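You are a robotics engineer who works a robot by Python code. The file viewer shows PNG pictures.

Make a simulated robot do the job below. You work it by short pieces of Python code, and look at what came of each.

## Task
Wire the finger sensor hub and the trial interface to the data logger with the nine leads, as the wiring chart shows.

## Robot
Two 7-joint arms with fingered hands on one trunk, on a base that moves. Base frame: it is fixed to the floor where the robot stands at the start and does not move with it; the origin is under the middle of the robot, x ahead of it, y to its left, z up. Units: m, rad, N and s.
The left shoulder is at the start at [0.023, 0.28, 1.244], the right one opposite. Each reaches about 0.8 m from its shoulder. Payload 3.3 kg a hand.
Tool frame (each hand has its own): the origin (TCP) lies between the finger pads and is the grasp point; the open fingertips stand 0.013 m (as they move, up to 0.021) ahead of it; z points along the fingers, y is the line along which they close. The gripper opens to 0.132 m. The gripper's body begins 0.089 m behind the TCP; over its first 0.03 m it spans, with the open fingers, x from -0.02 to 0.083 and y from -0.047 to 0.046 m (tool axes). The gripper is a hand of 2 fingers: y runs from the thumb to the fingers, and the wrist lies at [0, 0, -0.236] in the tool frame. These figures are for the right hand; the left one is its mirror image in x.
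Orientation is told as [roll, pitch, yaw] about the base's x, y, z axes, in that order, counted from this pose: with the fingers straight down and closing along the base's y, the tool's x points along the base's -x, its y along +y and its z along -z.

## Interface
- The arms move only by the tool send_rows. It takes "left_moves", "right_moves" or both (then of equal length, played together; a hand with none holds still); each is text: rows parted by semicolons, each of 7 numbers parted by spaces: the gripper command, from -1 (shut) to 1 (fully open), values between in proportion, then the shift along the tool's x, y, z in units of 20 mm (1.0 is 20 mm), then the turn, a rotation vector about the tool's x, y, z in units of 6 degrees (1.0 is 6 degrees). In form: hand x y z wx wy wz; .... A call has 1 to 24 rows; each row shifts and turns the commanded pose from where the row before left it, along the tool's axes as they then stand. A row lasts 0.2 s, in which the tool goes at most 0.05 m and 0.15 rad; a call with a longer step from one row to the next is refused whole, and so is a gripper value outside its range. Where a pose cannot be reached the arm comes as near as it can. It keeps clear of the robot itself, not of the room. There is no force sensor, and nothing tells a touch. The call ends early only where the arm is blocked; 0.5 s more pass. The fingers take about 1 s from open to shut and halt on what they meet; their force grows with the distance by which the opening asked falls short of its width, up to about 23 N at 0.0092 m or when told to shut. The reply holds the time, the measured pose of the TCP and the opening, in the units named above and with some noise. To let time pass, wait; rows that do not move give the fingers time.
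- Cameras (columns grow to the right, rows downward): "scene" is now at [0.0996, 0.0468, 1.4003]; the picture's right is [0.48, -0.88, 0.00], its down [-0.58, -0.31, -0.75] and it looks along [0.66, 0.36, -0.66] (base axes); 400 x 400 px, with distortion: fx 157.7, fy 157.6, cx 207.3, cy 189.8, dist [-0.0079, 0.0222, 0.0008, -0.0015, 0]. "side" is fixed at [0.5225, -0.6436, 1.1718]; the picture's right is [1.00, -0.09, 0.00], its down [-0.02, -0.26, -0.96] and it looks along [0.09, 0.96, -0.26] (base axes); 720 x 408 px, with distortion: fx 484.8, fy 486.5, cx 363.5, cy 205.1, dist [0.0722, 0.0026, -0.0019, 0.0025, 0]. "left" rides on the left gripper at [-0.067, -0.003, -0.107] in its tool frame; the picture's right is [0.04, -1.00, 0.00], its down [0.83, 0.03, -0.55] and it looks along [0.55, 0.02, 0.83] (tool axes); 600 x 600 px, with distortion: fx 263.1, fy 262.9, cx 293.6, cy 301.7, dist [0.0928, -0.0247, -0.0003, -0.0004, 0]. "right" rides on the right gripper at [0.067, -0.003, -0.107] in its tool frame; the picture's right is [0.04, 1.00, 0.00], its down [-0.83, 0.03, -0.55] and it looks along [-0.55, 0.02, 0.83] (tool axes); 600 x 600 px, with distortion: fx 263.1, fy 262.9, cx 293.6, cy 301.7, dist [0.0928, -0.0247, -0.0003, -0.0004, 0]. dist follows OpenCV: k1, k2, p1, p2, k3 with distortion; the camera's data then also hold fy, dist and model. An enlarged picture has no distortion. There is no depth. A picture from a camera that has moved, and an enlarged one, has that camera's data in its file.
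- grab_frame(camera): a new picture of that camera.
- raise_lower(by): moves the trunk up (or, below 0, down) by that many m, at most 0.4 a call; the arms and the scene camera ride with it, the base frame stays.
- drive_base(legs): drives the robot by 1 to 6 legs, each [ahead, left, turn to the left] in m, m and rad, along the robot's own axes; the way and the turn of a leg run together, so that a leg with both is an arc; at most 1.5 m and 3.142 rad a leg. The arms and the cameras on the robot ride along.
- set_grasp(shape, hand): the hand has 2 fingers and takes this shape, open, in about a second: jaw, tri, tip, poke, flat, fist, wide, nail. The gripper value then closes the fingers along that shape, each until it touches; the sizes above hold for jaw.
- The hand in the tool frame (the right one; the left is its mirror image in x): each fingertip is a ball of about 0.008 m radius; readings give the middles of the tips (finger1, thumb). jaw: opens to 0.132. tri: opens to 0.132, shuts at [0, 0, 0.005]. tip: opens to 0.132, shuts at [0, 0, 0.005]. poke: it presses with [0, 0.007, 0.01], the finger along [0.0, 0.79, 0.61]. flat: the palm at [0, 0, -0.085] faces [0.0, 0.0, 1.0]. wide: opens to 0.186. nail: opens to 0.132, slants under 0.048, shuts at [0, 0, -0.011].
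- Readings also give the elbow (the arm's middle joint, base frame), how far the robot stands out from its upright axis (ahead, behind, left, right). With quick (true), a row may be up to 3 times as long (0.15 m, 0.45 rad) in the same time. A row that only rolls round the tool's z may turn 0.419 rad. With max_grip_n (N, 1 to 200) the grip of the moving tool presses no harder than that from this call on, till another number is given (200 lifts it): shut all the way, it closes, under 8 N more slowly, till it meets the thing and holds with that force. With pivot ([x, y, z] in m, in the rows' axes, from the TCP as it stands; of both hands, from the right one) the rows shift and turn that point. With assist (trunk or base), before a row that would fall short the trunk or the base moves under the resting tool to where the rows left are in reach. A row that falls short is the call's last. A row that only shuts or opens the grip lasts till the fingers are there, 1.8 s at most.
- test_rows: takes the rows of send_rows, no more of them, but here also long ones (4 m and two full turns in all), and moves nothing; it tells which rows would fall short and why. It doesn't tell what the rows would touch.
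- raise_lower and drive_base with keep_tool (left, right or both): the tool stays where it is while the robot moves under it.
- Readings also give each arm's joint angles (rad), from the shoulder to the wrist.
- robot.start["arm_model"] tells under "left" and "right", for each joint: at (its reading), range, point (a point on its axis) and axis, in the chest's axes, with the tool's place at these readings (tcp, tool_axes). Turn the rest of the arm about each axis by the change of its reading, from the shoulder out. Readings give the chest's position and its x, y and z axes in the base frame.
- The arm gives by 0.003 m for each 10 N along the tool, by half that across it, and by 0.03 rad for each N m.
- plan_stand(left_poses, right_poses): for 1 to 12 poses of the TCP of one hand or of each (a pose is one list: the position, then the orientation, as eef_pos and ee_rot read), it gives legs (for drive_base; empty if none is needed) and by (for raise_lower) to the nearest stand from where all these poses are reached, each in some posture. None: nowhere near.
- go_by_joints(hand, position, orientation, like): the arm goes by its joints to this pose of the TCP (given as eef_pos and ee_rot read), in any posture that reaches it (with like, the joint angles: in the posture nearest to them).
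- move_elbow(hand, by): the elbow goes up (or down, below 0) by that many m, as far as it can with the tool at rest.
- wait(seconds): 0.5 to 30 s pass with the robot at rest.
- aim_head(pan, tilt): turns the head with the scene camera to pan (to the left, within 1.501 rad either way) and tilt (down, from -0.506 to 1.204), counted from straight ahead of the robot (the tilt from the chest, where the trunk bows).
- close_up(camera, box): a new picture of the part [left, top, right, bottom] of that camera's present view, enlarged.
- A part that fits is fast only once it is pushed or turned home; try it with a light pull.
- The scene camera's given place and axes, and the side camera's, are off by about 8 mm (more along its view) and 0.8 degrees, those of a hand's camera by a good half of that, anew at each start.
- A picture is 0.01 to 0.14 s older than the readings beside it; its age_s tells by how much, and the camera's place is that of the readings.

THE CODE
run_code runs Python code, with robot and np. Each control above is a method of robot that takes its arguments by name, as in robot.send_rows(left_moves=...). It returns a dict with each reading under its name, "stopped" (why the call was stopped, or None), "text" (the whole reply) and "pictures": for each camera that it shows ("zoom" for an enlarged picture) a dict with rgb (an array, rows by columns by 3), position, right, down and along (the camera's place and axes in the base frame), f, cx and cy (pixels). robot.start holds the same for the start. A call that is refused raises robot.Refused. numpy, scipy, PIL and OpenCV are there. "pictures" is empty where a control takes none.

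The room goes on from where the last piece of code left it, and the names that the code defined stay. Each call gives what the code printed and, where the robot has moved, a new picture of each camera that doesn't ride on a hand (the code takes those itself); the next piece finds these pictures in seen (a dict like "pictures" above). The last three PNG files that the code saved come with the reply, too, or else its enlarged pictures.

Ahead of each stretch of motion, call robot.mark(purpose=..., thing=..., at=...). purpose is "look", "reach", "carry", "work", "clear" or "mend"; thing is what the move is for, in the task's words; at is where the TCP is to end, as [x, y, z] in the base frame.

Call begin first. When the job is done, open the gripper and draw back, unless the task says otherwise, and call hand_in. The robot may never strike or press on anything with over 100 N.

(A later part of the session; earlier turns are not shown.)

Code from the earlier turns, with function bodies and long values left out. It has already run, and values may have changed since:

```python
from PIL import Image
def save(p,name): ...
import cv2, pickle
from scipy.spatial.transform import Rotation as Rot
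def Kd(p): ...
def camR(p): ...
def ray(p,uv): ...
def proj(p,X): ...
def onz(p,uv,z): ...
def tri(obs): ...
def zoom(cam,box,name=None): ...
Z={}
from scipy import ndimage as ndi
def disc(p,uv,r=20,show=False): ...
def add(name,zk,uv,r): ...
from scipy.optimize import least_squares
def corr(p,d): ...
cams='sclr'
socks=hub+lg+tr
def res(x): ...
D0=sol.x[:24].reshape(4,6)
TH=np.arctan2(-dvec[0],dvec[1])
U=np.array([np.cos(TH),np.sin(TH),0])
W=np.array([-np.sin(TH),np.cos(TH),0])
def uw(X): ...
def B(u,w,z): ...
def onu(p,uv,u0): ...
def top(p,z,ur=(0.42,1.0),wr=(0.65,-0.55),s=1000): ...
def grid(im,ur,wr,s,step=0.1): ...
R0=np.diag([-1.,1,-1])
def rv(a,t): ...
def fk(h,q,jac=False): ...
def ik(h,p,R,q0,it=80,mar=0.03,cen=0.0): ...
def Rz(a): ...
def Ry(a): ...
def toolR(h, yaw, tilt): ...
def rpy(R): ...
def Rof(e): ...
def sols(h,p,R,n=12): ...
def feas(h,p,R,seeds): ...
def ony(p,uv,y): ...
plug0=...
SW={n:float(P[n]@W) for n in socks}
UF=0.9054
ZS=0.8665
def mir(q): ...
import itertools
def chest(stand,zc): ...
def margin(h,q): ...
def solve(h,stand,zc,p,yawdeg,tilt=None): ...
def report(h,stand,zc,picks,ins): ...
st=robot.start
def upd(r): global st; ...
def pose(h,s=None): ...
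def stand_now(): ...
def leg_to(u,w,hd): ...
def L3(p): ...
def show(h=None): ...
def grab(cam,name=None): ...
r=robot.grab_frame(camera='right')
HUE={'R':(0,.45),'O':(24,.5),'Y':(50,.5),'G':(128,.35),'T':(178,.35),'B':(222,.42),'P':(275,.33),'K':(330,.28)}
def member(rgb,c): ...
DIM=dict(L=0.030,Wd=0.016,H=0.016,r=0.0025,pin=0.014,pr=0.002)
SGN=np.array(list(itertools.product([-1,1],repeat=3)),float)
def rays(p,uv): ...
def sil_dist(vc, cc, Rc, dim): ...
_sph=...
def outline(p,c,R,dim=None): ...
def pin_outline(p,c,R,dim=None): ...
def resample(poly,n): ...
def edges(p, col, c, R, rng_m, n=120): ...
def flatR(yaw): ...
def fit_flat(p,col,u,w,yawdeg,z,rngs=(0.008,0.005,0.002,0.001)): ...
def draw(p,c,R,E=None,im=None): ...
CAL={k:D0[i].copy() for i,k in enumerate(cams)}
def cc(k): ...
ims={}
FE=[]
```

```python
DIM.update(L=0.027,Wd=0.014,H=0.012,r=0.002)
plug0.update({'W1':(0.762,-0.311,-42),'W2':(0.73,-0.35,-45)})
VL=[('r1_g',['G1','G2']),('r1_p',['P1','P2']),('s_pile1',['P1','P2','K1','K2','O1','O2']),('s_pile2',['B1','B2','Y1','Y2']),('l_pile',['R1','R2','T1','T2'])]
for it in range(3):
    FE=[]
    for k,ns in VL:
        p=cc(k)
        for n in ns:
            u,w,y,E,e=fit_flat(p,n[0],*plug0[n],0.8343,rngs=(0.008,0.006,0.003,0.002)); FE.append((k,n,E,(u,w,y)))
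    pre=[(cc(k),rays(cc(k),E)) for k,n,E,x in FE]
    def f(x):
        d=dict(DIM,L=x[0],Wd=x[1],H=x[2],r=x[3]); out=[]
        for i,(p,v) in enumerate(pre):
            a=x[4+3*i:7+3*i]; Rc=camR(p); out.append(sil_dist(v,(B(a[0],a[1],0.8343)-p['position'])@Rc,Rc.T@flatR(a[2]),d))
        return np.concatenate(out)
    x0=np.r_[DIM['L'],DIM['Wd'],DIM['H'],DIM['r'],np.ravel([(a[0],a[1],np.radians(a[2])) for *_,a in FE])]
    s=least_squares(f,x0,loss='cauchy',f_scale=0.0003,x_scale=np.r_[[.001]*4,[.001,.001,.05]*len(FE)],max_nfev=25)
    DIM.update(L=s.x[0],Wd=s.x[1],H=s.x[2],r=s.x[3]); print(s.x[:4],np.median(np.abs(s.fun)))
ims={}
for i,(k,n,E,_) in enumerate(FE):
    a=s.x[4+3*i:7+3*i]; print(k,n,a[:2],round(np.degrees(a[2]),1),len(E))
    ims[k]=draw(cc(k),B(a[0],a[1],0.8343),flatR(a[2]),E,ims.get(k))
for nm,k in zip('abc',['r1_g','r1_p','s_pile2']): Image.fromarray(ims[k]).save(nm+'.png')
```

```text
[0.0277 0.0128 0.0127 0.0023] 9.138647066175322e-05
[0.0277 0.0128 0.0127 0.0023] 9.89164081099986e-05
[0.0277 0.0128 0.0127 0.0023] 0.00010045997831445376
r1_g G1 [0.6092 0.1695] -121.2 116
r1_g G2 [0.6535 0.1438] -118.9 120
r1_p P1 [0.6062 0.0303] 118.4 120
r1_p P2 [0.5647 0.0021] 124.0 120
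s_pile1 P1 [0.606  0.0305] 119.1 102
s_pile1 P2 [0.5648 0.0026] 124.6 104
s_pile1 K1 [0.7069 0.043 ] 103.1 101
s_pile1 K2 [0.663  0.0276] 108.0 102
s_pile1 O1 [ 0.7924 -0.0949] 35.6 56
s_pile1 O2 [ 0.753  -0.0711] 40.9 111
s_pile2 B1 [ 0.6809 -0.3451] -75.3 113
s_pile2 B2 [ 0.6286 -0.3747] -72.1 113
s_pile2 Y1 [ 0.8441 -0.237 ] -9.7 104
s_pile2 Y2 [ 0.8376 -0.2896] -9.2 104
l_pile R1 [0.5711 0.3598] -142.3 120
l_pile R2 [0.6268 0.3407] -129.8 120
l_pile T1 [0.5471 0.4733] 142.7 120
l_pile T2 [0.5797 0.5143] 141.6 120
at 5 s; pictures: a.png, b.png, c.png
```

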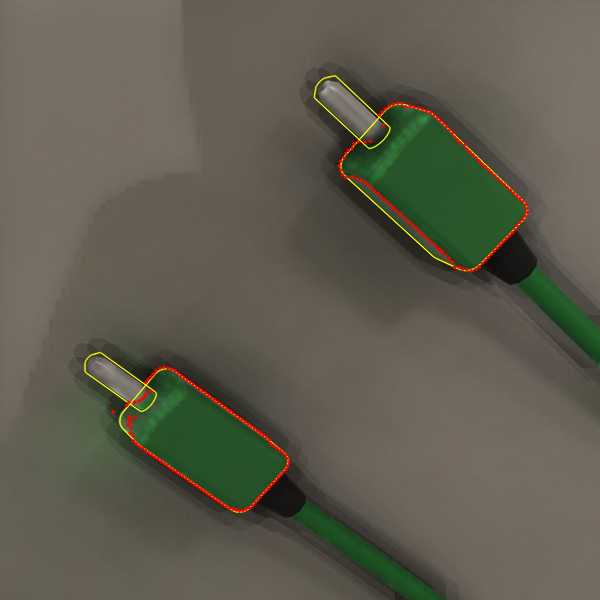

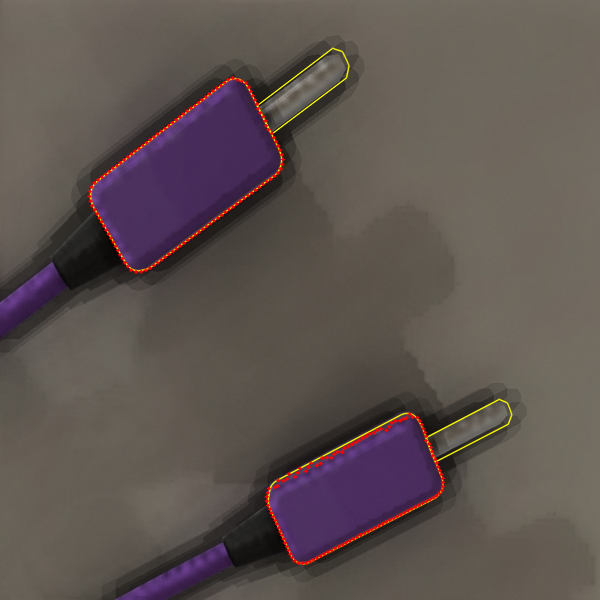

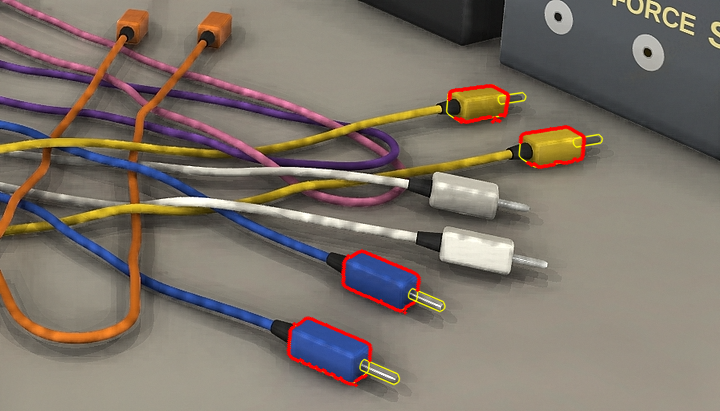

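```python
DIM.update(L=0.028,Wd=0.013,H=0.013,r=0.0024,pin=0.0135,pr=0.0017)
for i,(k,n,E,_) in enumerate(FE):
    a=s.x[4+3*i:7+3*i]
    if not(k=='s_pile1' and n[0]=='P'): plug0[n]=(a[0],a[1],np.degrees(a[2]))
ZP=0.8343
from scipy.interpolate import PchipInterpolator, CubicSpline
def Rx(a): return rv((1,0,0),a)
FL={'left':Rz(np.pi),'right':np.eye(3)}
def toR(h,yaw,tilt,roll=0): return Rz(TH+np.radians(yaw))@Ry(-np.radians(tilt))@Rx(np.radians(roll))@R0@FL[h]
YAW={'left':-180.,'right':0.}
def fromR(h,R,near=None):
    y,t,r_=Rot.from_matrix(Rz(-TH)@R@FL[h].T@R0.T).as_euler('ZYX',degrees=True)
    near=YAW[h] if near is None else near
    return y+360*np.round((near-y)/360),-t,r_
MS={'left':[],'right':[]}
def mount_sample(h,p,s=None):
    tp,tR=pose(h,s); MS[h].append((tR.T@(p['position']-tp),tR.T@camR(p)))
def mount(h):
    return np.mean([m[0] for m in MS[h]]+[np.array([0.067 if h=='right' else -0.067,-0.003,-0.107])]*6,0),Rot.from_matrix([m[1] for m in MS[h]]).mean().as_matrix()
for h in ['left','right']:
    mount_sample(h,robot.start['pictures'][h],robot.start); mount_sample(h,Z[h[0]+'1']); print(MS[h][0][0],MS[h][1][0])
_last={}
def tool_from(h,p):
    mp,mR=mount(h); R=camR(p)@mR.T; return p['position']-R@mp,R
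def now(h):
    # tool pose, from the hand camera's pose (less noisy than the reading)
    if _last.get(h,(None,))[0]!=st['clock']:
        p=grab(h)
        if st['clock']>5: mount_sample(h,p)
        _last[h]=(st['clock'],p)
    return tool_from(h,_last[h][1])
def now6(h):
    p,R=now(h); y,t,r_=fromR(h,R); YAW[h]=y; return np.r_[uw(p),y,t,r_]
GO={'left':0.132,'right':0.132}
def gv(o): return float(np.clip(2*o/0.132-1,-1,1))
def curve(h,wps,op,vmax=0.04,wmax=0.135,n=None,start=None,op_by=0.7,ease=True):
    a=np.vstack([now6(h) if start is None else start]+[np.r_[w,np.zeros(6-len(w))] for w in wps])
    def cost(a):
        d=np.diff(a,axis=0); return np.maximum(np.linalg.norm(d[:,:3],axis=1)/vmax,np.radians(np.linalg.norm(d[:,3:],axis=1))/wmax)
    s=np.r_[0,np.cumsum(np.maximum(cost(a),1e-3)**0.75)]
    F=PchipInterpolator(s,a) if len(a)>2 else (lambda t:a[0]+np.outer(t/s[-1],a[1]-a[0]))
    tt=np.linspace(0,s[-1],600); A_=F(tt); cs=np.r_[0,np.cumsum(cost(A_)+1e-9)]
    tot=cs[-1]
    if n is None:
        n=int(np.ceil(tot+(1.1 if ease else 0))); n=max(n,1)
    wts=np.ones(n)
    if ease and n>=3: wts[0]=0.55; wts[-1]=0.35
    k=np.r_[0,np.cumsum(wts)]/wts.sum()*tot
    Pts=F(np.interp(k,cs,tt)); o0=GO[h]; op=o0 if op is None else op
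    return Pts,[o0+(op-o0)*min(1,(i+1)/max(n*op_by,1)) for i in range(n)]
def rows_of(h,Pts,ops):
    out=[]
    for i in range(len(Pts)-1):
        Ra=toR(h,*Pts[i,3:]); Rb=toR(h,*Pts[i+1,3:])
        sh=Ra.T@(B(*Pts[i+1,:3])-B(*Pts[i,:3]))/0.02; tv=Rot.from_matrix(Ra.T@Rb).as_rotvec()/np.radians(6)
        out.append(' '.join('%.4f'%v for v in [gv(ops[i]),*sh,*tv]))
    return out
def trows(h,Pts,ops=None):
    rows=rows_of(h,Pts,ops or [GO[h]]*len(Pts)); r=robot.test_rows(**{h+'_moves':'; '.join(rows)}); print(r['text']); return r
print(now6('left'),now6('right'))
g=plug0['G2']
a=now6('left')
trows('left',np.array([a,[g[0],g[1],0.90,g[2],20,0],[g[0],g[1],0.842,g[2],20,0],[0.75,0.156,0.89,-50,20,0],[0.86,0.156,0.873,0,20,0],[0.895,0.156,0.873,0,20,0]]))
trows('right',np.array([now6('right'),[0.66,-0.33,1.0,0,10,0]]));
```

```text
[-0.0661 -0.0036 -0.1082] [-0.066  -0.0017 -0.1064]
[ 0.0673 -0.0037 -0.1076] [ 0.0691 -0.003  -0.1088]
[   0.6613    0.4531    1.012  -179.4906    0.1239    0.0882] [ 0.6381  0.0253  0.9947  0.5076 -0.1052 -0.0312]
left hand would fall short: row 2, 3, 4, 5 (row 2: joint 1, 2 at its end (1 is at the shoulder); short by 0.058 m and 0.0 rad; another posture of the arm reaches the last pose; with assist the robot looks for a place from which the rows are in reach)
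left fingertips at the last pose, as now bent (base frame): [[0.801, 0.412, 0.869], [0.745, 0.55, 0.869]]
every row is in reach
right fingertips at the last pose, as now bent (base frame): [[0.71, 0.012, 0.995], [0.766, -0.125, 0.995]]
at 5 s; pictures: scene, side
```

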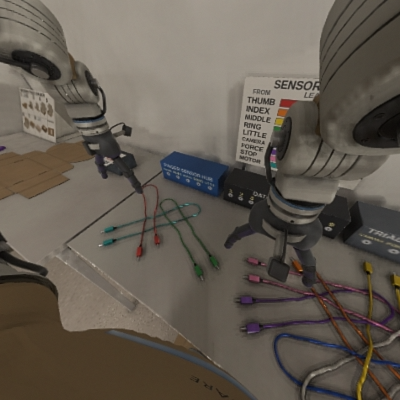

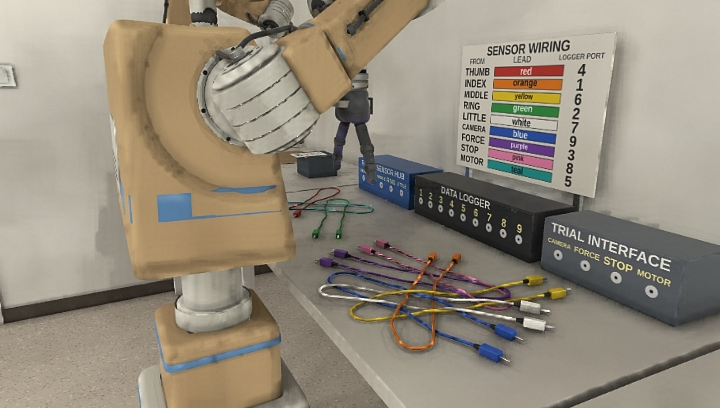

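```python
def chest_now():
    Rc=np.array(st['chest axes'],float).T; u_,s_,v_=np.linalg.svd(Rc); return np.array(st['chest position'],float),u_@v_
def ik_now(h,a6,q0,cen=0.25):
    c,Rc=chest_now(); a6=np.r_[a6,np.zeros(6-len(a6))]
    return ik(h,Rc.T@(B(*a6[:3])-c),Rc.T@toR(h,*a6[3:]),q0,it=70,cen=cen,mar=0.04)
def jpath(h,q1,n=11):
    c,Rc=chest_now(); q0=np.array(st[h+'_joint angles'])
    for t in np.linspace(0,1,n):
        p,R,J,ps=fk(h,q0+(q1-q0)*t,True); print(round(t,1),uw(c+Rc@p).round(3),'fing',uw(Rc@R[:,2]).round(2),'elbow',uw(c+Rc@ps[3]).round(2))
g=plug0['G2']; hov=[g[0],g[1],0.925,g[2],20]
q1,e=ik_now('left',hov,[1.71,0.61,-1.82,2.03,-1.08,0.22,-0.61]); print(q1,e); jpath('left',q1)
def send(h,Pts,ops,**kw):
    rows=rows_of(h,Pts,ops); r=None
    for i in range(0,len(rows),24):
        r=upd(robot.send_rows(**{h+'_moves':'; '.join(rows[i:i+24])},**kw))
        if r.get('stopped'): break
    GO[h]=ops[-1]; YAW[h]=Pts[-1][3]
    return r
def go(h,wps,op=None,purpose=None,thing=None,kw={},**k):
    Pts,ops=curve(h,wps,op,**k)
    if purpose: robot.mark(purpose=purpose,thing=thing,at=L3(B(*Pts[-1][:3])))
    r=send(h,Pts,ops,**kw); a=now6(h); print(h,len(ops),'rows; at',a,'err',(a-Pts[-1])*[1000,1000,1000,1,1,1],'grip',st[h+'_grip_width']); return r
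```

```text
[ 2.0019  0.5948 -1.7927  2.1092 -1.0827  0.452  -0.4652] 1.9038704839480074e-07
0.0 [0.658 0.449 1.014] fing [ 0.  0. -1.] elbow [0.44 0.45 1.37]
0.1 [0.644 0.469 1.004] fing [ 0.1  -0.15 -0.98] elbow [0.39 0.5  1.34]
0.2 [0.638 0.463 0.98 ] fing [ 0.18 -0.31 -0.93] elbow [0.36 0.54 1.29]
0.3 [0.644 0.432 0.954] fing [ 0.22 -0.47 -0.85] elbow [0.36 0.56 1.24]
0.4 [0.658 0.381 0.936] fing [ 0.22 -0.61 -0.76] elbow [0.37 0.57 1.18]
0.5 [0.671 0.319 0.929] fing [ 0.15 -0.71 -0.68] elbow [0.41 0.58 1.14]
0.6 [0.676 0.254 0.931] fing [ 0.05 -0.77 -0.64] elbow [0.46 0.57 1.12]
0.7 [0.672 0.197 0.936] fing [-0.07 -0.75 -0.65] elbow [0.52 0.54 1.12]
0.8 [0.661 0.156 0.937] fing [-0.17 -0.67 -0.72] elbow [0.57 0.51 1.14]
0.9 [0.652 0.137 0.932] fing [-0.21 -0.51 -0.83] elbow [0.6  0.47 1.18]
1.0 [0.654 0.144 0.925] fing [-0.17 -0.3  -0.94] elbow [0.62 0.43 1.24]
at 5 s; pictures: none, as the robot has not moved
```

```python
go('right',[[0.68,-0.31,1.02,0,20]],op=0.03,purpose='clear',thing='right hand out of the way of the green lead')
robot.mark(purpose='reach',thing='green lead',at=L3(B(g[0],g[1],0.842)))
q1=np.array([1.75,0.61,-1.82,2.1,-1.08,0.3,-0.55]); q1,e=ik_now('left',hov,q1,cen=0.0); print(q1,e)
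r=upd(robot.go_by_joints(hand='left',position=L3(B(*hov[:3])),orientation=L3(rpy(toR('left',hov[3],hov[4]))),like=L3(q1))); print(r['text'])
YAW['left']=hov[3]; print(now6('left')); show()
Z['l2']=grab('left','a.png'); Z['r2']=grab('right','b.png')
```

```text
right 10 rows; at [ 0.6816 -0.3108  1.0199 -0.0556 19.9934 -0.0508] err [ 1.592  -0.7831 -0.0827 -0.0556 -0.0066 -0.0508] grip 0.0297
[ 1.9442  0.6077 -1.7133  2.1072 -1.1523  0.4375 -0.4794] 0.0002687036498192715
clock: 12.3
left_eef_pos: [0.552, 0.3798, 0.924]
left_ee_rot: [0.002, 0.355, 1.456]
left_grip_width: 0.132
left_shape: jaw
left_fingertips: [[0.0004, 0.0736, 0.0049], [-0.0008, -0.0753, 0.0058]]
left_joint angles: [1.955, 0.611, -1.716, 2.126, -1.141, 0.438, -0.459]
left_elbow: [0.4156, 0.6346, 1.2257]
right_eef_pos: [0.7483, -0.0317, 1.0198]
right_ee_rot: [-0.001, -0.35, 0.383]
right_grip_width: 0.0297
right_shape: jaw
right_fingertips: [[0.001, 0.0227, 0.0058], [0.0001, -0.0237, 0.0052]]
right_joint angles: [2.672, 0.972, -1.972, 2.51, -1.381, 0.384, 1.503]
right_elbow: [0.6425, -0.2788, 1.3008]
trunk travel left (down, up): [-0.426, 0.335]
robot x, y, heading: [0.3276, 0.145, 0.395]
stands out: [0.378, 0.299, 0.485, 0.575]
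chest position: [0.3408, 0.1426, 1.1439]
chest axes: [[0.9223, 0.3839, -0.0449], [-0.3843, 0.9232, 0.0005], [0.0416, 0.0168, 0.999]]
head pan, tilt: [0.496, 0.719]
[   0.6524    0.1436    0.9249 -118.6817   20.3431   -0.1531]
t 12.3 stand [0.358 0.011 0.519] chest [0.3408, 0.1426, 1.1439]
  left uw [0.6544 0.1441 0.924 ] rpy [0.002, 0.355, 1.456] grip 0.132 q [1.955, 0.611, -1.716, 2.126, -1.141, 0.438, -0.459] tips [[0.0004, 0.0736, 0.0049], [-0.0008, -0.0753, 0.0058]]
  right uw [ 0.6813 -0.3111  1.0198] rpy [-0.001, -0.35, 0.383] grip 0.0297 q [2.672, 0.972, -1.972, 2.51, -1.381, 0.384, 1.503] tips [[0.001, 0.0227, 0.0058], [0.0001, -0.0237, 0.0052]]
at 12 s; pictures: scene, side, a.png, b.png
```

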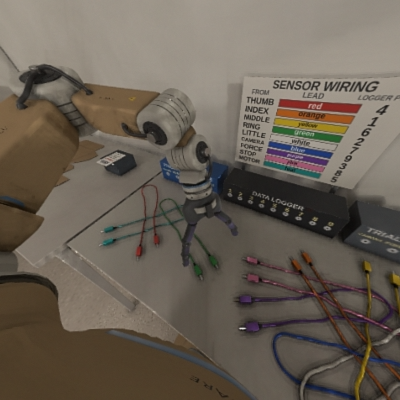

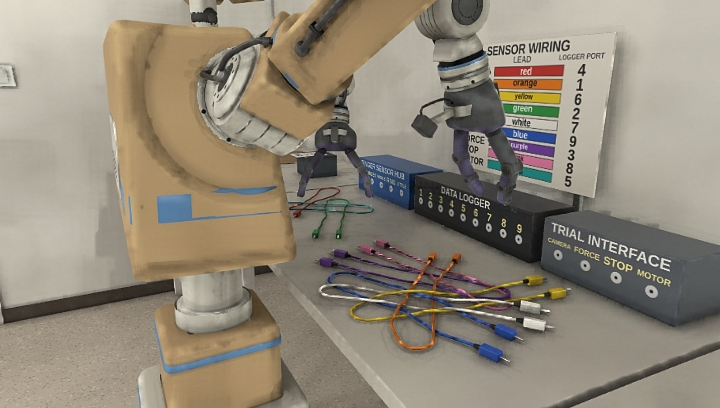

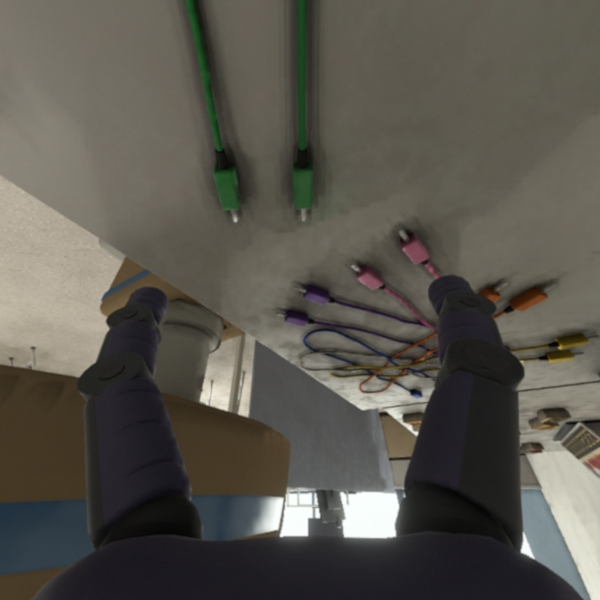

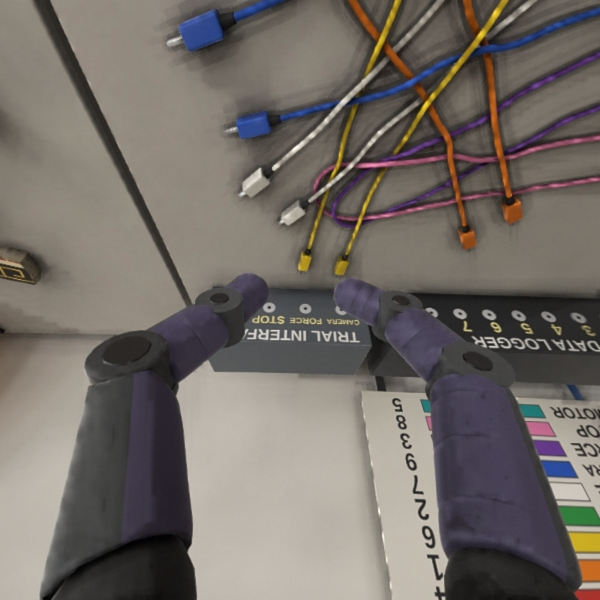

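```python
OBS=[]   # (camera letter, view id, nominal pose dict, target, unit ray in camera frame, sigma rad)
SIZE={'left':(600,600),'right':(600,600),'scene':(400,400),'side':(720,408)}
LET={'left':'l','right':'r','scene':'c','side':'s'}
def posed(p): return {k:p[k] for k in('position','right','down','along')}
def zoom_at(cam,X,half_m,full=None,minpx=None):
    full=full or grab(cam); p=corr(full,CAL[LET[cam]]); uv=proj(p,X)[0]; d=(X-p['position'])@camR(p)[:,2]
    W_,H_=SIZE[cam]
    if d<=0.02 or not(5<uv[0]<W_-5 and 5<uv[1]<H_-5): return None
    hp=max(half_m*p['f']/d,minpx or min(W_,H_)/12)
    z=zoom(cam,[max(uv[0]-hp,0),max(uv[1]-hp,0),min(uv[0]+hp,W_),min(uv[1]+hp,H_)]); return z
def obs_plug(letter,vid,z,n,guess=None,store=True,rngs=(0.008,0.005,0.002,0.001)):
    p=corr(z,CAL[letter]); u,w,y,E,e=fit_flat(p,n[0],*(guess or plug0[n]),ZP,rngs)
    cc_=(B(u,w,ZP)-p['position'])@camR(p); D=np.linalg.norm(cc_)
    if store and len(E)>70 and e<0.0003: OBS.append((letter,vid,posed(z),n,cc_/D,0.00015/D+0.3/p['f']))
    return (u,w,y),E,e,p
def disc_fit(p,X0,rad=0.009):
    # centre of a socket ring: threshold in the picture, outline taken back to the socket face
    uv=proj(p,X0)[0]; d=(X0-p['position'])@camR(p)[:,2]; r=int(rad*1.5*p['f']/d)+3
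    H_,W_=p['rgb'].shape[:2]
    if not(0<uv[0]<W_ and 0<uv[1]<H_): return None
    c=X0.copy(); g=cv2.GaussianBlur(p['rgb'].astype('f4').min(2),(0,0),0.7); an=np.linspace(0,2*np.pi,60,endpoint=False); dirs=np.outer(np.cos(an),W)+np.outer(np.sin(an),[0,0,1])
    for lo,hi in [(0.004,0.015),(0.006,0.012),(0.0075,0.0105)]:
        rs=np.linspace(lo,hi,60); XY=proj(p,(c+dirs[:,None]*rs[None,:,None]).reshape(-1,3)).reshape(60,60,2).astype('f4')
        pr=cv2.remap(g,XY[...,0],XY[...,1],cv2.INTER_LINEAR,borderMode=cv2.BORDER_REPLICATE); gr=-np.gradient(ndi.gaussian_filter1d(pr,1.0,axis=1),axis=1)
        k=gr.argmax(1); gm=gr.max(1); ok=(k>1)&(k<58)&(gm>0.3*np.percentile(gm,75))
        if ok.sum()<15: return None
        wgt=np.maximum(gr-0.6*gm[:,None],0)*(np.abs(np.arange(60)-k[:,None])<8); rr=(wgt*rs).sum(1)/np.maximum(wgt.sum(1),1e-9)
        q=np.c_[np.cos(an)*rr,np.sin(an)*rr][ok]
        s_=least_squares(lambda x:np.r_[np.linalg.norm(q-x[:2],axis=1)-x[2],(x[2]-rad)*0.3],[0,0,rad],loss='cauchy',f_scale=0.0003,x_scale=0.001)
        c=c+s_.x[0]*W+np.array([0,0,s_.x[1]])
    inl=(np.abs(s_.fun[:-1])<0.0004).sum()
    return c,s_.x[2],inl
def sockX(n): return B(UF,SW[n],ZS)
def obs_sock(letter,vid,z,n,store=True):
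    p=corr(z,CAL[letter]); r=disc_fit(p,sockX(n))
    if r is None or r[2]<42 or not 0.0082<r[1]<0.0098: return None
    cc_=(r[0]-p['position'])@camR(p); D=np.linalg.norm(cc_)
    if store: OBS.append((letter,vid,posed(z),n,cc_/D,0.0001/D+0.2/p['f']))
    return r
for k in ['s_trial','s_log','s_hub','r_boxes','c_hub','c_log','r1_log','c1_L']:
    vid={'r1_log':'r1','c1_L':'c1'}.get(k,k[0]+'0'); got=[]
    for n in socks:
        r=obs_sock(k[0],vid,Z[k],n)
        if r: got.append((n,((uw(r[0])-uw(sockX(n)))[1:]*1000).round(1).tolist(),round(r[1]*1000,2)))
    print(k,got)
for k,ns in VL+[('r_boxes',['K1','K2','O1','O2','Y1','Y2']),('r_pile',['P1','P2','B1','B2']),('s_x2',['R1','R2','T1','T2','G1','G2']),('c_pile',['R1','R2','T1','T2','G1','G2']),('c1_L',['R1','R2','T1','T2','G1','G2']),('r1_log',['K1','O1','O2'])]:
    vid={'r1':'r1','c1':'c1'}.get(k[:2],k[0]+'0')
    print(k,[(n,np.round((np.array(o[0])-plug0[n])*[1000,1000,1],1).tolist(),len(o[1])) for n in ns for o in [obs_plug(k[0],vid,Z[k],n)]])
for cam,vid,ns in [('left','l2',['G1','G2','K1','K2','P1','P2','Y1']),('right','r2',['B1','B2','Y1','Y2','O1','O2'])]:
    for n in ns:
        z=zoom_at(cam,B(*plug0[n][:2],ZP),0.03,Z[vid]); Z[vid+n]=z
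        o=obs_plug(LET[cam],vid,z,n); print(vid,n,np.round((np.array(o[0])-plug0[n])*[1000,1000,1],1),len(o[1]),round(o[2]*1000,2))
        if n=='G2': Image.fromarray(draw(o[3],B(*o[0][:2],ZP),flatR(np.radians(o[0][2])),o[1])).save('a.png')
for box in [[250,270,360,350],[440,270,600,360]]:
    z=zoom('right',box); print([(n,((uw(r[0])-uw(sockX(n)))[1:]*1000).round(1).tolist()) for n in socks for r in [obs_sock('r','r2',z,n)] if r])
print([(n,np.round((np.array(o[0])-plug0[n])*[1000,1000,1],1).tolist(),len(o[1])) for n in ['R1','R2','T1','T2','G1'] for o in [obs_plug('l','l1',Z['l1'],n)]])
```

```text
s_trial [('8', [0.1, -0.0], np.float64(8.98)), ('9', [-0.1, 0.0], np.float64(8.97)), ('CAMERA', [0.1, -0.0], np.float64(9.02)), ('FORCE', [0.1, 0.0], np.float64(9.0)), ('STOP', [0.2, 0.0], np.float64(8.99)), ('MOTOR', [0.2, 0.0], np.float64(9.0))]
s_log [('LITTLE', [0.2, -0.0], np.float64(8.96)), ('1', [-0.1, -0.0], np.float64(8.96)), ('2', [-0.0, -0.0], np.float64(8.98)), ('3', [-0.0, -0.1], np.float64(8.97)), ('4', [0.0, -0.0], np.float64(8.95)), ('5', [-0.0, -0.0], np.float64(8.97)), ('6', [-0.0, -0.1], np.float64(8.99)), ('7', [0.0, -0.0], np.float64(8.99)), ('8', [0.0, -0.0], np.float64(9.01)), ('9', [-0.0, -0.0], np.float64(9.0)), ('CAMERA', [0.1, -0.0], np.float64(9.01))]
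s_hub [('THUMB', [0.2, -0.0], np.float64(8.99)), ('INDEX', [0.3, -0.0], np.float64(8.98)), ('MIDDLE', [0.1, -0.0], np.float64(9.0)), ('RING', [0.2, -0.0], np.float64(9.02)), ('LITTLE', [0.0, -0.0], np.float64(8.97)), ('1', [-0.2, 0.0], np.float64(8.99)), ('2', [-0.2, 0.0], np.float64(9.0)), ('3', [-0.2, -0.0], np.float64(9.02))]
r_boxes [('4', [-0.0, -0.5], np.float64(9.0)), ('5', [0.1, -0.3], np.float64(9.07)), ('6', [0.0, -0.3], np.float64(9.07)), ('7', [0.1, -0.3], np.float64(9.09)), ('8', [0.1, -0.2], np.float64(9.02)), ('9', [0.0, -0.2], np.float64(9.05)), ('CAMERA', [-0.0, -0.0], np.float64(9.06)), ('FORCE', [-0.1, -0.0], np.float64(9.08)), ('STOP', [-0.1, 0.0], np.float64(9.02)), ('MOTOR', [-0.3, 0.1], np.float64(9.05))]
c_hub [('THUMB', [0.2, -0.1], np.float64(8.97)), ('INDEX', [0.0, 0.1], np.float64(9.09)), ('MIDDLE', [0.0, 0.1], np.float64(9.03)), ('RING', [0.0, -0.1], np.float64(9.13)), ('LITTLE', [0.0, -0.0], np.float64(8.97)), ('1', [-0.2, -0.1], np.float64(9.0)), ('2', [-0.1, -0.1], np.float64(9.08))]
c_log [('1', [0.0, 0.2], np.float64(8.87)), ('2', [0.0, -0.1], np.float64(9.0)), ('3', [-0.1, 0.0], np.float64(9.0)), ('5', [0.1, -0.0], np.float64(8.95)), ('6', [0.0, -0.1], np.float64(9.01)), ('7', [-0.0, -0.1], np.float64(9.01)), ('8', [0.0, -0.1], np.float64(9.05)), ('9', [0.0, -0.0], np.float64(8.92)), ('CAMERA', [-0.0, -0.1], np.float64(9.03))]
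r1_log [('1', [-0.7, -0.2], np.float64(9.02)), ('2', [-0.4, -0.2], np.float64(9.05)), ('3', [-0.3, -0.3], np.float64(9.03)), ('4', [-0.0, -0.3], np.float64(9.05)), ('5', [0.0, -0.3], np.float64(9.0)), ('6', [0.0, -0.4], np.float64(9.02)), ('7', [0.1, -0.4], np.float64(9.04)), ('8', [0.2, -0.5], np.float64(9.08)), ('9', [0.1, -0.4], np.float64(9.05))]
c1_L []
r1_g [('G1', [0.1, -0.1, -0.5], 84), ('G2', [-0.0, -0.1, 0.0], 105)]
r1_p [('P1', [-0.2, -0.1, 0.3], 112), ('P2', [-0.0, 0.0, 0.0], 120)]
s_pile1 [('P1', [-0.3, -0.1, -0.7], 101), ('P2', [0.0, 0.2, -0.6], 104), ('K1', [-0.2, -0.5, -0.0], 102), ('K2', [-0.2, -0.5, -0.9], 102), ('O1', [0.4, 0.1, -0.4], 52), ('O2', [-0.2, -0.6, 2.3], 112)]
s_pile2 [('B1', [-0.0, -0.1, -0.4], 112), ('B2', [-0.1, -0.1, -0.3], 113), ('Y1', [-0.7, -0.1, -1.8], 103), ('Y2', [-0.3, -0.1, 0.5], 104)]
l_pile [('R1', [-0.2, -0.1, 0.2], 118), ('R2', [-0.2, -0.1, -0.1], 115), ('T1', [0.1, -0.1, -0.9], 113), ('T2', [0.1, -0.2, 0.1], 113)]
r_boxes [('K1', [-1.1, 0.1, -1.1], 120), ('K2', [-1.2, -0.4, -0.7], 120), ('O1', [-2.6, -0.6, 2.7], 105), ('O2', [-0.7, -0.7, 6.5], 105), ('Y1', [-1.7, -1.1, -1.9], 93), ('Y2', [-1.1, 0.0, -6.9], 88)]
r_pile [('P1', [-1.8, -0.6, 0.6], 120), ('P2', [-1.3, -0.4, 0.9], 117), ('B1', [-1.5, 0.3, 0.7], 106), ('B2', [-1.6, 0.0, 0.4], 102)]
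s_x2 [('R1', [0.4, 2.3, 0.9], 109), ('R2', [0.4, 1.4, 0.9], 101), ('T1', [0.4, 2.7, 0.6], 94), ('T2', [0.4, 2.0, -0.9], 94), ('G1', [-0.2, 1.0, 1.1], 77), ('G2', [-0.3, 0.1, 1.2], 102)]
c_pile [('R1', [1.1, 0.1, -0.5], 115), ('R2', [0.8, -0.4, -0.2], 115), ('T1', [0.5, 0.9, -0.2], 120), ('T2', [0.8, 0.9, 0.1], 120), ('G1', [0.0, 0.2, 0.2], 120), ('G2', [-0.1, 0.0, 0.2], 120)]
c1_L [('R1', [2.8, 0.9, 0.6], 120), ('R2', [3.1, 0.4, 1.3], 117), ('T1', [2.7, 1.8, -1.9], 120), ('T2', [3.2, 1.6, -1.0], 120), ('G1', [1.5, 1.1, 8.8], 120), ('G2', [5.5, -0.4, 7.6], 120)]
r1_log [('K1', [-0.1, 0.2, -0.9], 120), ('O1', [-1.9, 0.0, 3.6], 117), ('O2', [0.1, 0.1, 5.2], 120)]
l2 G1 [ 6.3 -2.2  0.3] 83 0.15
l2 G2 [ 5.8 -1.3  0.2] 101 0.11
l2 K1 [ 5.2  0.8 -1.3] 107 0.08
l2 K2 [ 5.7  0.3 -0.6] 108 0.06
l2 P1 [ 5.8 -2.1 -1.6] 57 0.13
l2 P2 [ 5.7 -2.7  5.1] 58 0.17
l2 Y1 [ 3.9  2.8 11.9] 72 0.11
r2 B1 [ 0.1 -0.6 -0.5] 105 0.05
r2 B2 [ 0.1 -0.6 -0.3] 95 0.07
r2 Y1 [-0.7 -1.8  3.3] 105 0.07
r2 Y2 [-0.3 -0.5  1. ] 106 0.09
r2 O1 [-1.2 -3.2  1.7] 107 0.08
r2 O2 [ 0.3 -2.7  0.8] 102 0.09
[('FORCE', [-1.2, -0.6]), ('STOP', [-0.9, -0.7])]
[('3', [-4.0, -0.1]), ('4', [-3.5, -0.2]), ('5', [-3.2, -0.2]), ('6', [-2.9, -0.3]), ('7', [-2.6, -0.4])]
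[('R1', [-1.1, -0.7, -1.0], 82), ('R2', [0.4, -0.8, -0.6], 85), ('T1', [-1.9, 3.4, 3.0], 81), ('T2', [0.4, 6.0, 0.9], 86), ('G1', [-0.6, -2.0, -2.2], 67)]
at 12 s; pictures: a.png
```

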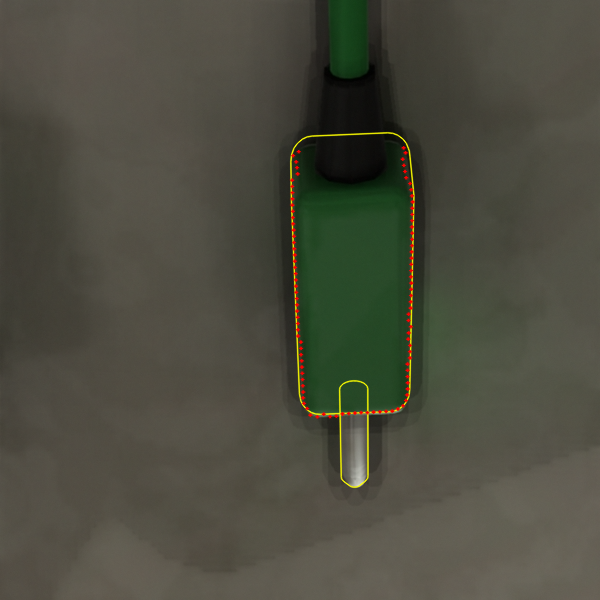

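```python
def run_ba(vs=0.0005,vr=0.001,verbose=True,use=None):
    global UF,ZS,ZP,TH,U,W
    O=[o for o in OBS if use is None or use(o)]
    tg=sorted({o[3] for o in O if o[3] not in socks}); views=sorted({o[1] for o in O if o[0]!='s'})
    nt=len(tg); nv=len(views)
    pos=np.array([o[2]['position'] for o in O]); Rs=np.array([camR(o[2]) for o in O]); v=np.array([o[4] for o in O]); sg=np.array([o[5] for o in O])
    ci=np.array([cams.index(o[0]) for o in O]); vi=np.array([views.index(o[1]) if o[1] in views else nv for o in O])
    ti=np.array([socks.index(o[3]) if o[3] in socks else 18+tg.index(o[3]) for o in O])
    e1=np.cross(v,[0,1.,0]); e1/=np.linalg.norm(e1,axis=1)[:,None]; e2=np.cross(v,e1)
    def unpack(x): return x[:24].reshape(4,6),x[24:28],x[28:46],x[46:46+2*nt].reshape(-1,2),x[46+2*nt:].reshape(-1,6)
    def f(x):
        D,(dth,uf,zs,zp),sw,pl,Vv=unpack(x); Rr=Rz(TH+dth)
        X=np.vstack([np.c_[np.full(18,uf),sw,np.full(18,zs)],np.c_[pl,np.full(nt,zp)]])@Rr.T
        d=D[ci]+np.vstack([Vv,np.zeros(6)])[vi]
        Xc=np.einsum('nij,ni->nj',Rs,X[ti]-pos)-d[:,:3]; Xc=Rot.from_rotvec(-d[:,3:]).apply(Xc); Xc/=np.linalg.norm(Xc,axis=1)[:,None]
        r=np.c_[(Xc*e1).sum(1)/sg,(Xc*e2).sum(1)/sg]; nr=np.linalg.norm(r,axis=1,keepdims=True); r=r/np.sqrt(np.sqrt(1+(nr/2)**2))
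        pri=(D/np.outer([1,1,.55,.55],[.006]*3+[.009]*3)).ravel()
        return np.r_[r.ravel(),pri,(Vv/([vs]*3+[vr]*3)).ravel()]
    x0=np.r_[np.ravel([CAL[k] for k in cams]),0,UF,ZS,ZP,[SW[n] for n in socks],np.ravel([plug0[n][:2] for n in tg]),np.zeros(6*nv)]
    s_=least_squares(f,x0,x_scale=0.001,method='lm'); D,(dth,uf,zs,zp),sw,pl,Vv=unpack(s_.x)
    cov=np.linalg.inv(s_.jac.T@s_.jac); sd=np.sqrt(np.diag(cov))
    if verbose:
        print('cost',round(s_.cost,1),'n',len(O)); print(D*1000); print('sd',sd[:24].reshape(4,6)[2:]*1000); print('dth,uf,zs,zp',s_.x[24:28],'sd',sd[24:28]*1000)
        print({k:(Vv[i]*1000).round(1).tolist() for i,k in enumerate(views)})
    return dict(D=D,dth=dth,uf=uf,zs=zs,zp=zp,sw=sw,pl=dict(zip(tg,pl)),res=s_.fun[:2*len(O)].reshape(-1,2),O=O)
def accept(b):
    global UF,ZS,ZP,TH,U,W
    for i,k in enumerate(cams): CAL[k]=b['D'][i].copy()
    TH+=b['dth']; U=np.array([np.cos(TH),np.sin(TH),0]);W=np.array([-np.sin(TH),np.cos(TH),0]); UF,ZS,ZP=b['uf'],b['zs'],b['zp']
    for n,w in zip(socks,b['sw']): SW[n]=w
    for n,p in b['pl'].items(): plug0[n]=(p[0],p[1],plug0[n][2])
for vs,vr in [(1e-5,1e-5),(0.0003,0.0007),(0.001,0.002)]: b=run_ba(vs,vr)
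```

```text
cost 24.2 n 115
[[-3.4257 -4.5076 -5.2569  3.6443  0.3252  4.9204]
 [ 0.4495 -3.7412  1.8847 -2.2008 -7.3526 13.3342]
 [-3.5725  2.5417 -5.8765  6.3429  0.7041 -0.8826]
 [-1.7727  0.2825  4.2028  3.647   9.0675  0.3428]]
sd [[0.585  1.1857 0.7151 2.9639 1.5633 1.6349]
 [0.6116 0.421  0.7694 0.4949 0.4302 0.7264]]
dth,uf,zs,zp [-0.0001  0.9102  0.8663  0.8337] sd [1.1588 0.6636 0.6859 0.7001]
{'c0': [0.0, -0.0, 0.0, 0.0, 0.0, 0.0], 'c1': [-0.0, 0.0, -0.0, -0.0, -0.0, -0.0], 'l0': [0.0, -0.0, 0.0, -0.0, 0.0, 0.0], 'l2': [-0.0, 0.0, -0.0, 0.0, -0.0, -0.0], 'r0': [0.0, -0.0, 0.0, 0.0, 0.0, 0.0], 'r1': [0.0, 0.0, -0.0, -0.0, 0.0, -0.0], 'r2': [-0.0, -0.0, 0.0, 0.0, -0.0, -0.0]}
cost 20.4 n 115
[[-3.1874 -3.2505 -5.5307  4.0001  0.5744  4.2194]
 [ 1.1137 -2.376   2.6    -1.064  -8.0633 13.0522]
 [-2.7635  1.5353 -6.041   5.373  -0.1518 -2.095 ]
 [-1.9849 -0.4231  5.2266  2.3295  9.4684  0.4458]]
sd [[0.8327 1.5415 1.105  3.2907 1.9339 1.9216]
 [1.1316 0.857  1.2585 1.1646 0.9142 1.0369]]
dth,uf,zs,zp [-0.0002  0.9111  0.8654  0.8326] sd [1.4522 0.9577 1.3592 1.3724]
{'c0': [0.0, -0.0, 0.0, 0.1, -0.0, 0.1], 'c1': [-0.0, 0.0, -0.0, -0.1, -0.0, -0.0], 'l0': [0.1, -0.0, 0.1, 0.0, 0.2, 0.1], 'l2': [-0.1, 0.1, -0.1, 0.1, -0.2, -0.2], 'r0': [0.1, -0.0, 0.0, 0.5, 0.2, 0.4], 'r1': [0.0, 0.1, -0.0, -0.5, 0.1, -0.3], 'r2': [-0.1, -0.1, 0.0, -0.0, -0.1, -0.0]}
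cost 17.0 n 115
[[-4.571  -2.9015 -5.9164  4.1366  1.4461  4.0025]
 [ 0.6905 -1.2469  2.3947 -0.186  -7.436  12.891 ]
 [-2.5472  1.1978 -5.4766  4.1395 -1.112  -2.2604]
 [-1.7222 -1.3581  4.751   1.2431  8.4657  0.9886]]
sd [[1.324  1.8519 1.6426 3.6861 2.6748 2.5143]
 [1.7291 1.5066 1.7678 1.8454 1.6984 1.7943]]
dth,uf,zs,zp [-0.0009  0.9105  0.8654  0.8325] sd [2.0816 1.5398 2.008  2.0032]
{'c0': [0.1, -0.0, 0.1, 0.0, -0.2, 0.6], 'c1': [-0.1, -0.0, -0.0, -0.0, -0.2, 0.1], 'l0': [0.2, -0.3, 0.3, 0.2, 0.5, 0.4], 'l2': [-0.4, 0.4, -0.8, 0.5, -0.7, -0.7], 'r0': [0.2, 0.1, 0.2, 1.4, 0.6, 0.8], 'r1': [-0.0, 0.0, 0.3, -0.8, 0.5, -0.4], 'r2': [-0.3, -0.2, -0.0, -0.4, 0.4, -0.2]}
at 12 s; pictures: none, as the robot has not moved
```

```python
b=run_ba(0.0001,0.0003,verbose=False); accept(b); print(UF,ZS,ZP,TH,CAL)
o=obs_plug('l','l2',Z['l2G2'],'G2',store=False); print(o[0],plug0['G2']); plug0['G2']=o[0]
TIPM={'left':np.array([0,-0.0006,0.0055]),'right':np.array([0.0005,-0.0005,0.0055])}
def grasp_pose(h,pl,dz=0.0,back=0.002,tilt=20,clear=0.0008):
    u,w,y=pl; R=toR(h,y,tilt); gp=B(u,w,ZP-0.0065+0.008+clear+dz)-back*flatR(np.radians(y))[:,0]
    return np.r_[uw(gp-R@TIPM[h]),y,tilt,0]
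t=grasp_pose('left',plug0['G2'],dz=0.016); print(t)
go('left',[t],op=0.028,purpose='reach',thing='green lead',n=5,op_by=0.2)
show('left')
Z['l3']=grab('left','a.png')
z=zoom('left',[215,190,385,360],'b.png'); Z['l3z']=z
```

```text
0.9105651177044444 0.86586517322178 0.8331676890647938 0.38584753922995635 {'s': array([-0.0032, -0.0039, -0.0052,  0.0038,  0.0003,  0.0046]), 'c': array([ 0.0008, -0.0032,  0.0023, -0.0018, -0.0077,  0.0132]), 'l': array([-0.0032,  0.002 , -0.0059,  0.0059,  0.0004, -0.0014]), 'r': array([-0.0019, -0.    ,  0.0047,  0.0032,  0.0093,  0.0003])}
(np.float64(0.6571556974253088), np.float64(0.14369435266107386), np.float64(-118.4184780496395)) (np.float64(0.6572282151671128), np.float64(0.1440731633136291), np.float64(-118.85823644460217))
[   0.6585    0.1474    0.8566 -118.4185   20.        0.    ]
left 5 rows; at [   0.6596    0.1476    0.8569 -118.7463   19.7841    0.0443] err [ 1.1111  0.1607  0.3066 -0.3278 -0.2159  0.0443] grip 0.054
t 13.8 stand [0.358 0.011 0.524] chest [0.3409, 0.1426, 1.1439]
  left uw [0.6591 0.1465 0.856 ] rpy [0.0, 0.344, 1.453] grip 0.054 q [1.792, 0.595, -1.803, 2.072, -1.094, 0.258, -0.567] tips [[0.0003, 0.0311, 0.0057], [0.0005, -0.0409, 0.005]]
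at 14 s; pictures: scene, side, a.png, b.png
```

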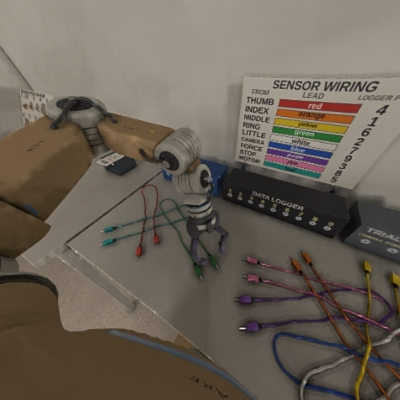

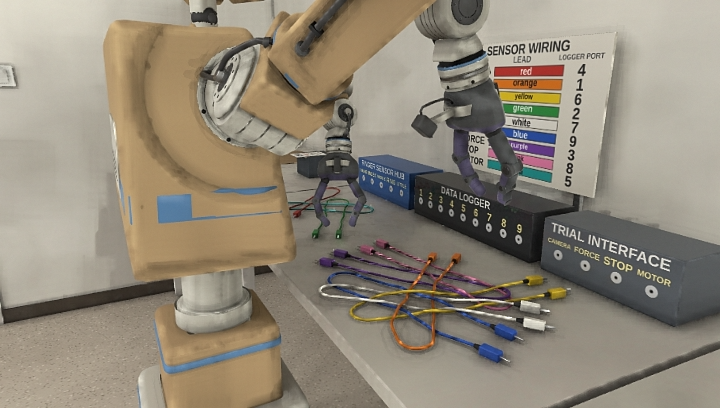

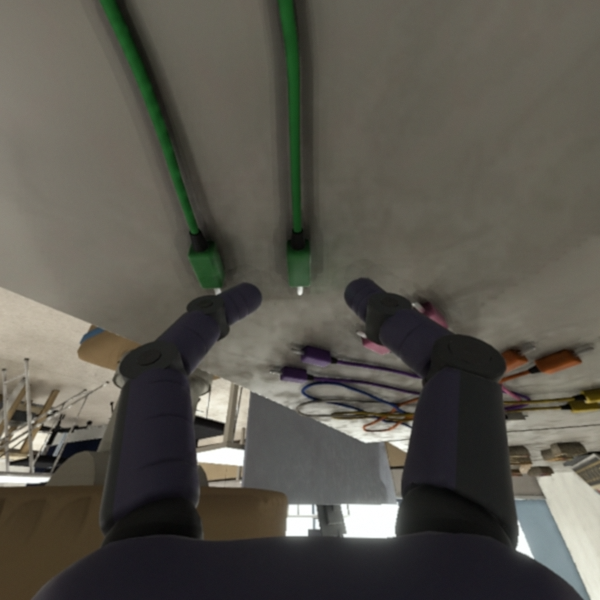

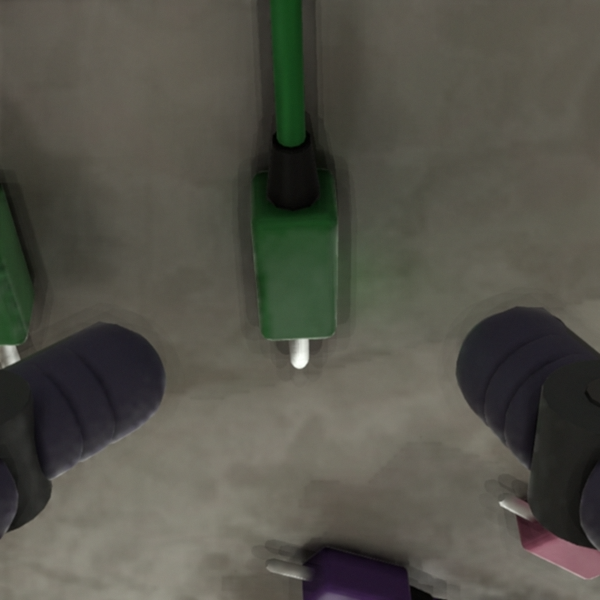

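```python
r=robot.test_rows(left_moves='%.3f 0 0 0 0 0 0'%gv(0.028)); print(r.keys()); print(r['text'])
Z['l3']=grab('left'); print(tool_from('left',Z['l3'])[0], now('left')[0])
z=zoom('left',[215,190,385,360],'b.png'); Z['l3z']=z
for n in ['G1','G2','P1','P2','K2']:
    z=zoom_at('left',B(*plug0[n][:2],ZP),0.03,Z['l3']); Z['l3'+n]=z
    o=obs_plug('l','l3',z,n); print(n,np.round((np.array(o[0])-plug0[n])*[1000,1000,1],1),len(o[1]),round(o[2]*1000,2))
    if n=='G2': Image.fromarray(draw(o[3],B(*o[0][:2],ZP),flatR(np.radians(o[0][2])),o[1])).save('a.png')
b=run_ba(0.0001,0.0003)
```

```text
dict_keys(['stopped', 'text', 'every row is in reach', 'left fingertips at the last pose, as now bent (base frame)', 'pictures'])
every row is in reach
left fingertips at the last pose, as now bent (base frame): [[0.532, 0.386, 0.851], [0.584, 0.38, 0.852]]
[0.5557 0.3849 0.857 ] [0.5556 0.3849 0.8569]
G1 [1.  0.2 0.3] 91 0.07
G2 [-3.6 -7.8  0.9] 44 0.14
P1 [  3.5  -1.5 -26.3] 38 0.21
P2 [ -5.3 -11.5  10.7] 45 0.19
K2 [ 1.3  3.1 -0.3] 49 0.11
cost 25.1 n 116
[[-2.8545 -3.7937 -5.6892  3.8995  0.3586  4.5254]
 [ 1.2255 -3.3027  2.139  -1.7414 -7.7239 13.2374]
 [-3.0873  3.0294 -6.047   8.4858  0.6107 -0.8059]
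 [-2.3618  0.1393  4.7589  3.0163  9.367   0.3409]]
sd [[0.6366 1.2256 0.836  2.7475 1.6674 1.7236]
 [0.7232 0.5726 0.9608 0.7373 0.6078 0.8134]]
dth,uf,zs,zp [-0.0001  0.9108  0.866   0.8332] sd [1.2481 0.7389 0.9376 0.9626]
{'c0': [0.0, -0.0, 0.0, 0.0, 0.0, 0.0], 'c1': [-0.0, 0.0, -0.0, -0.0, -0.0, -0.0], 'l0': [0.0, -0.0, 0.0, -0.0, 0.1, 0.0], 'l2': [0.0, -0.0, -0.0, 0.1, -0.0, -0.0], 'l3': [-0.0, 0.0, -0.0, -0.0, -0.1, -0.0], 'r0': [0.0, -0.0, 0.0, 0.2, 0.1, 0.1], 'r1': [0.0, 0.0, -0.0, -0.2, 0.1, -0.1], 'r2': [-0.0, -0.0, 0.0, 0.1, -0.1, -0.0]}
at 14 s; pictures: scene, side, b.png, a.png
```

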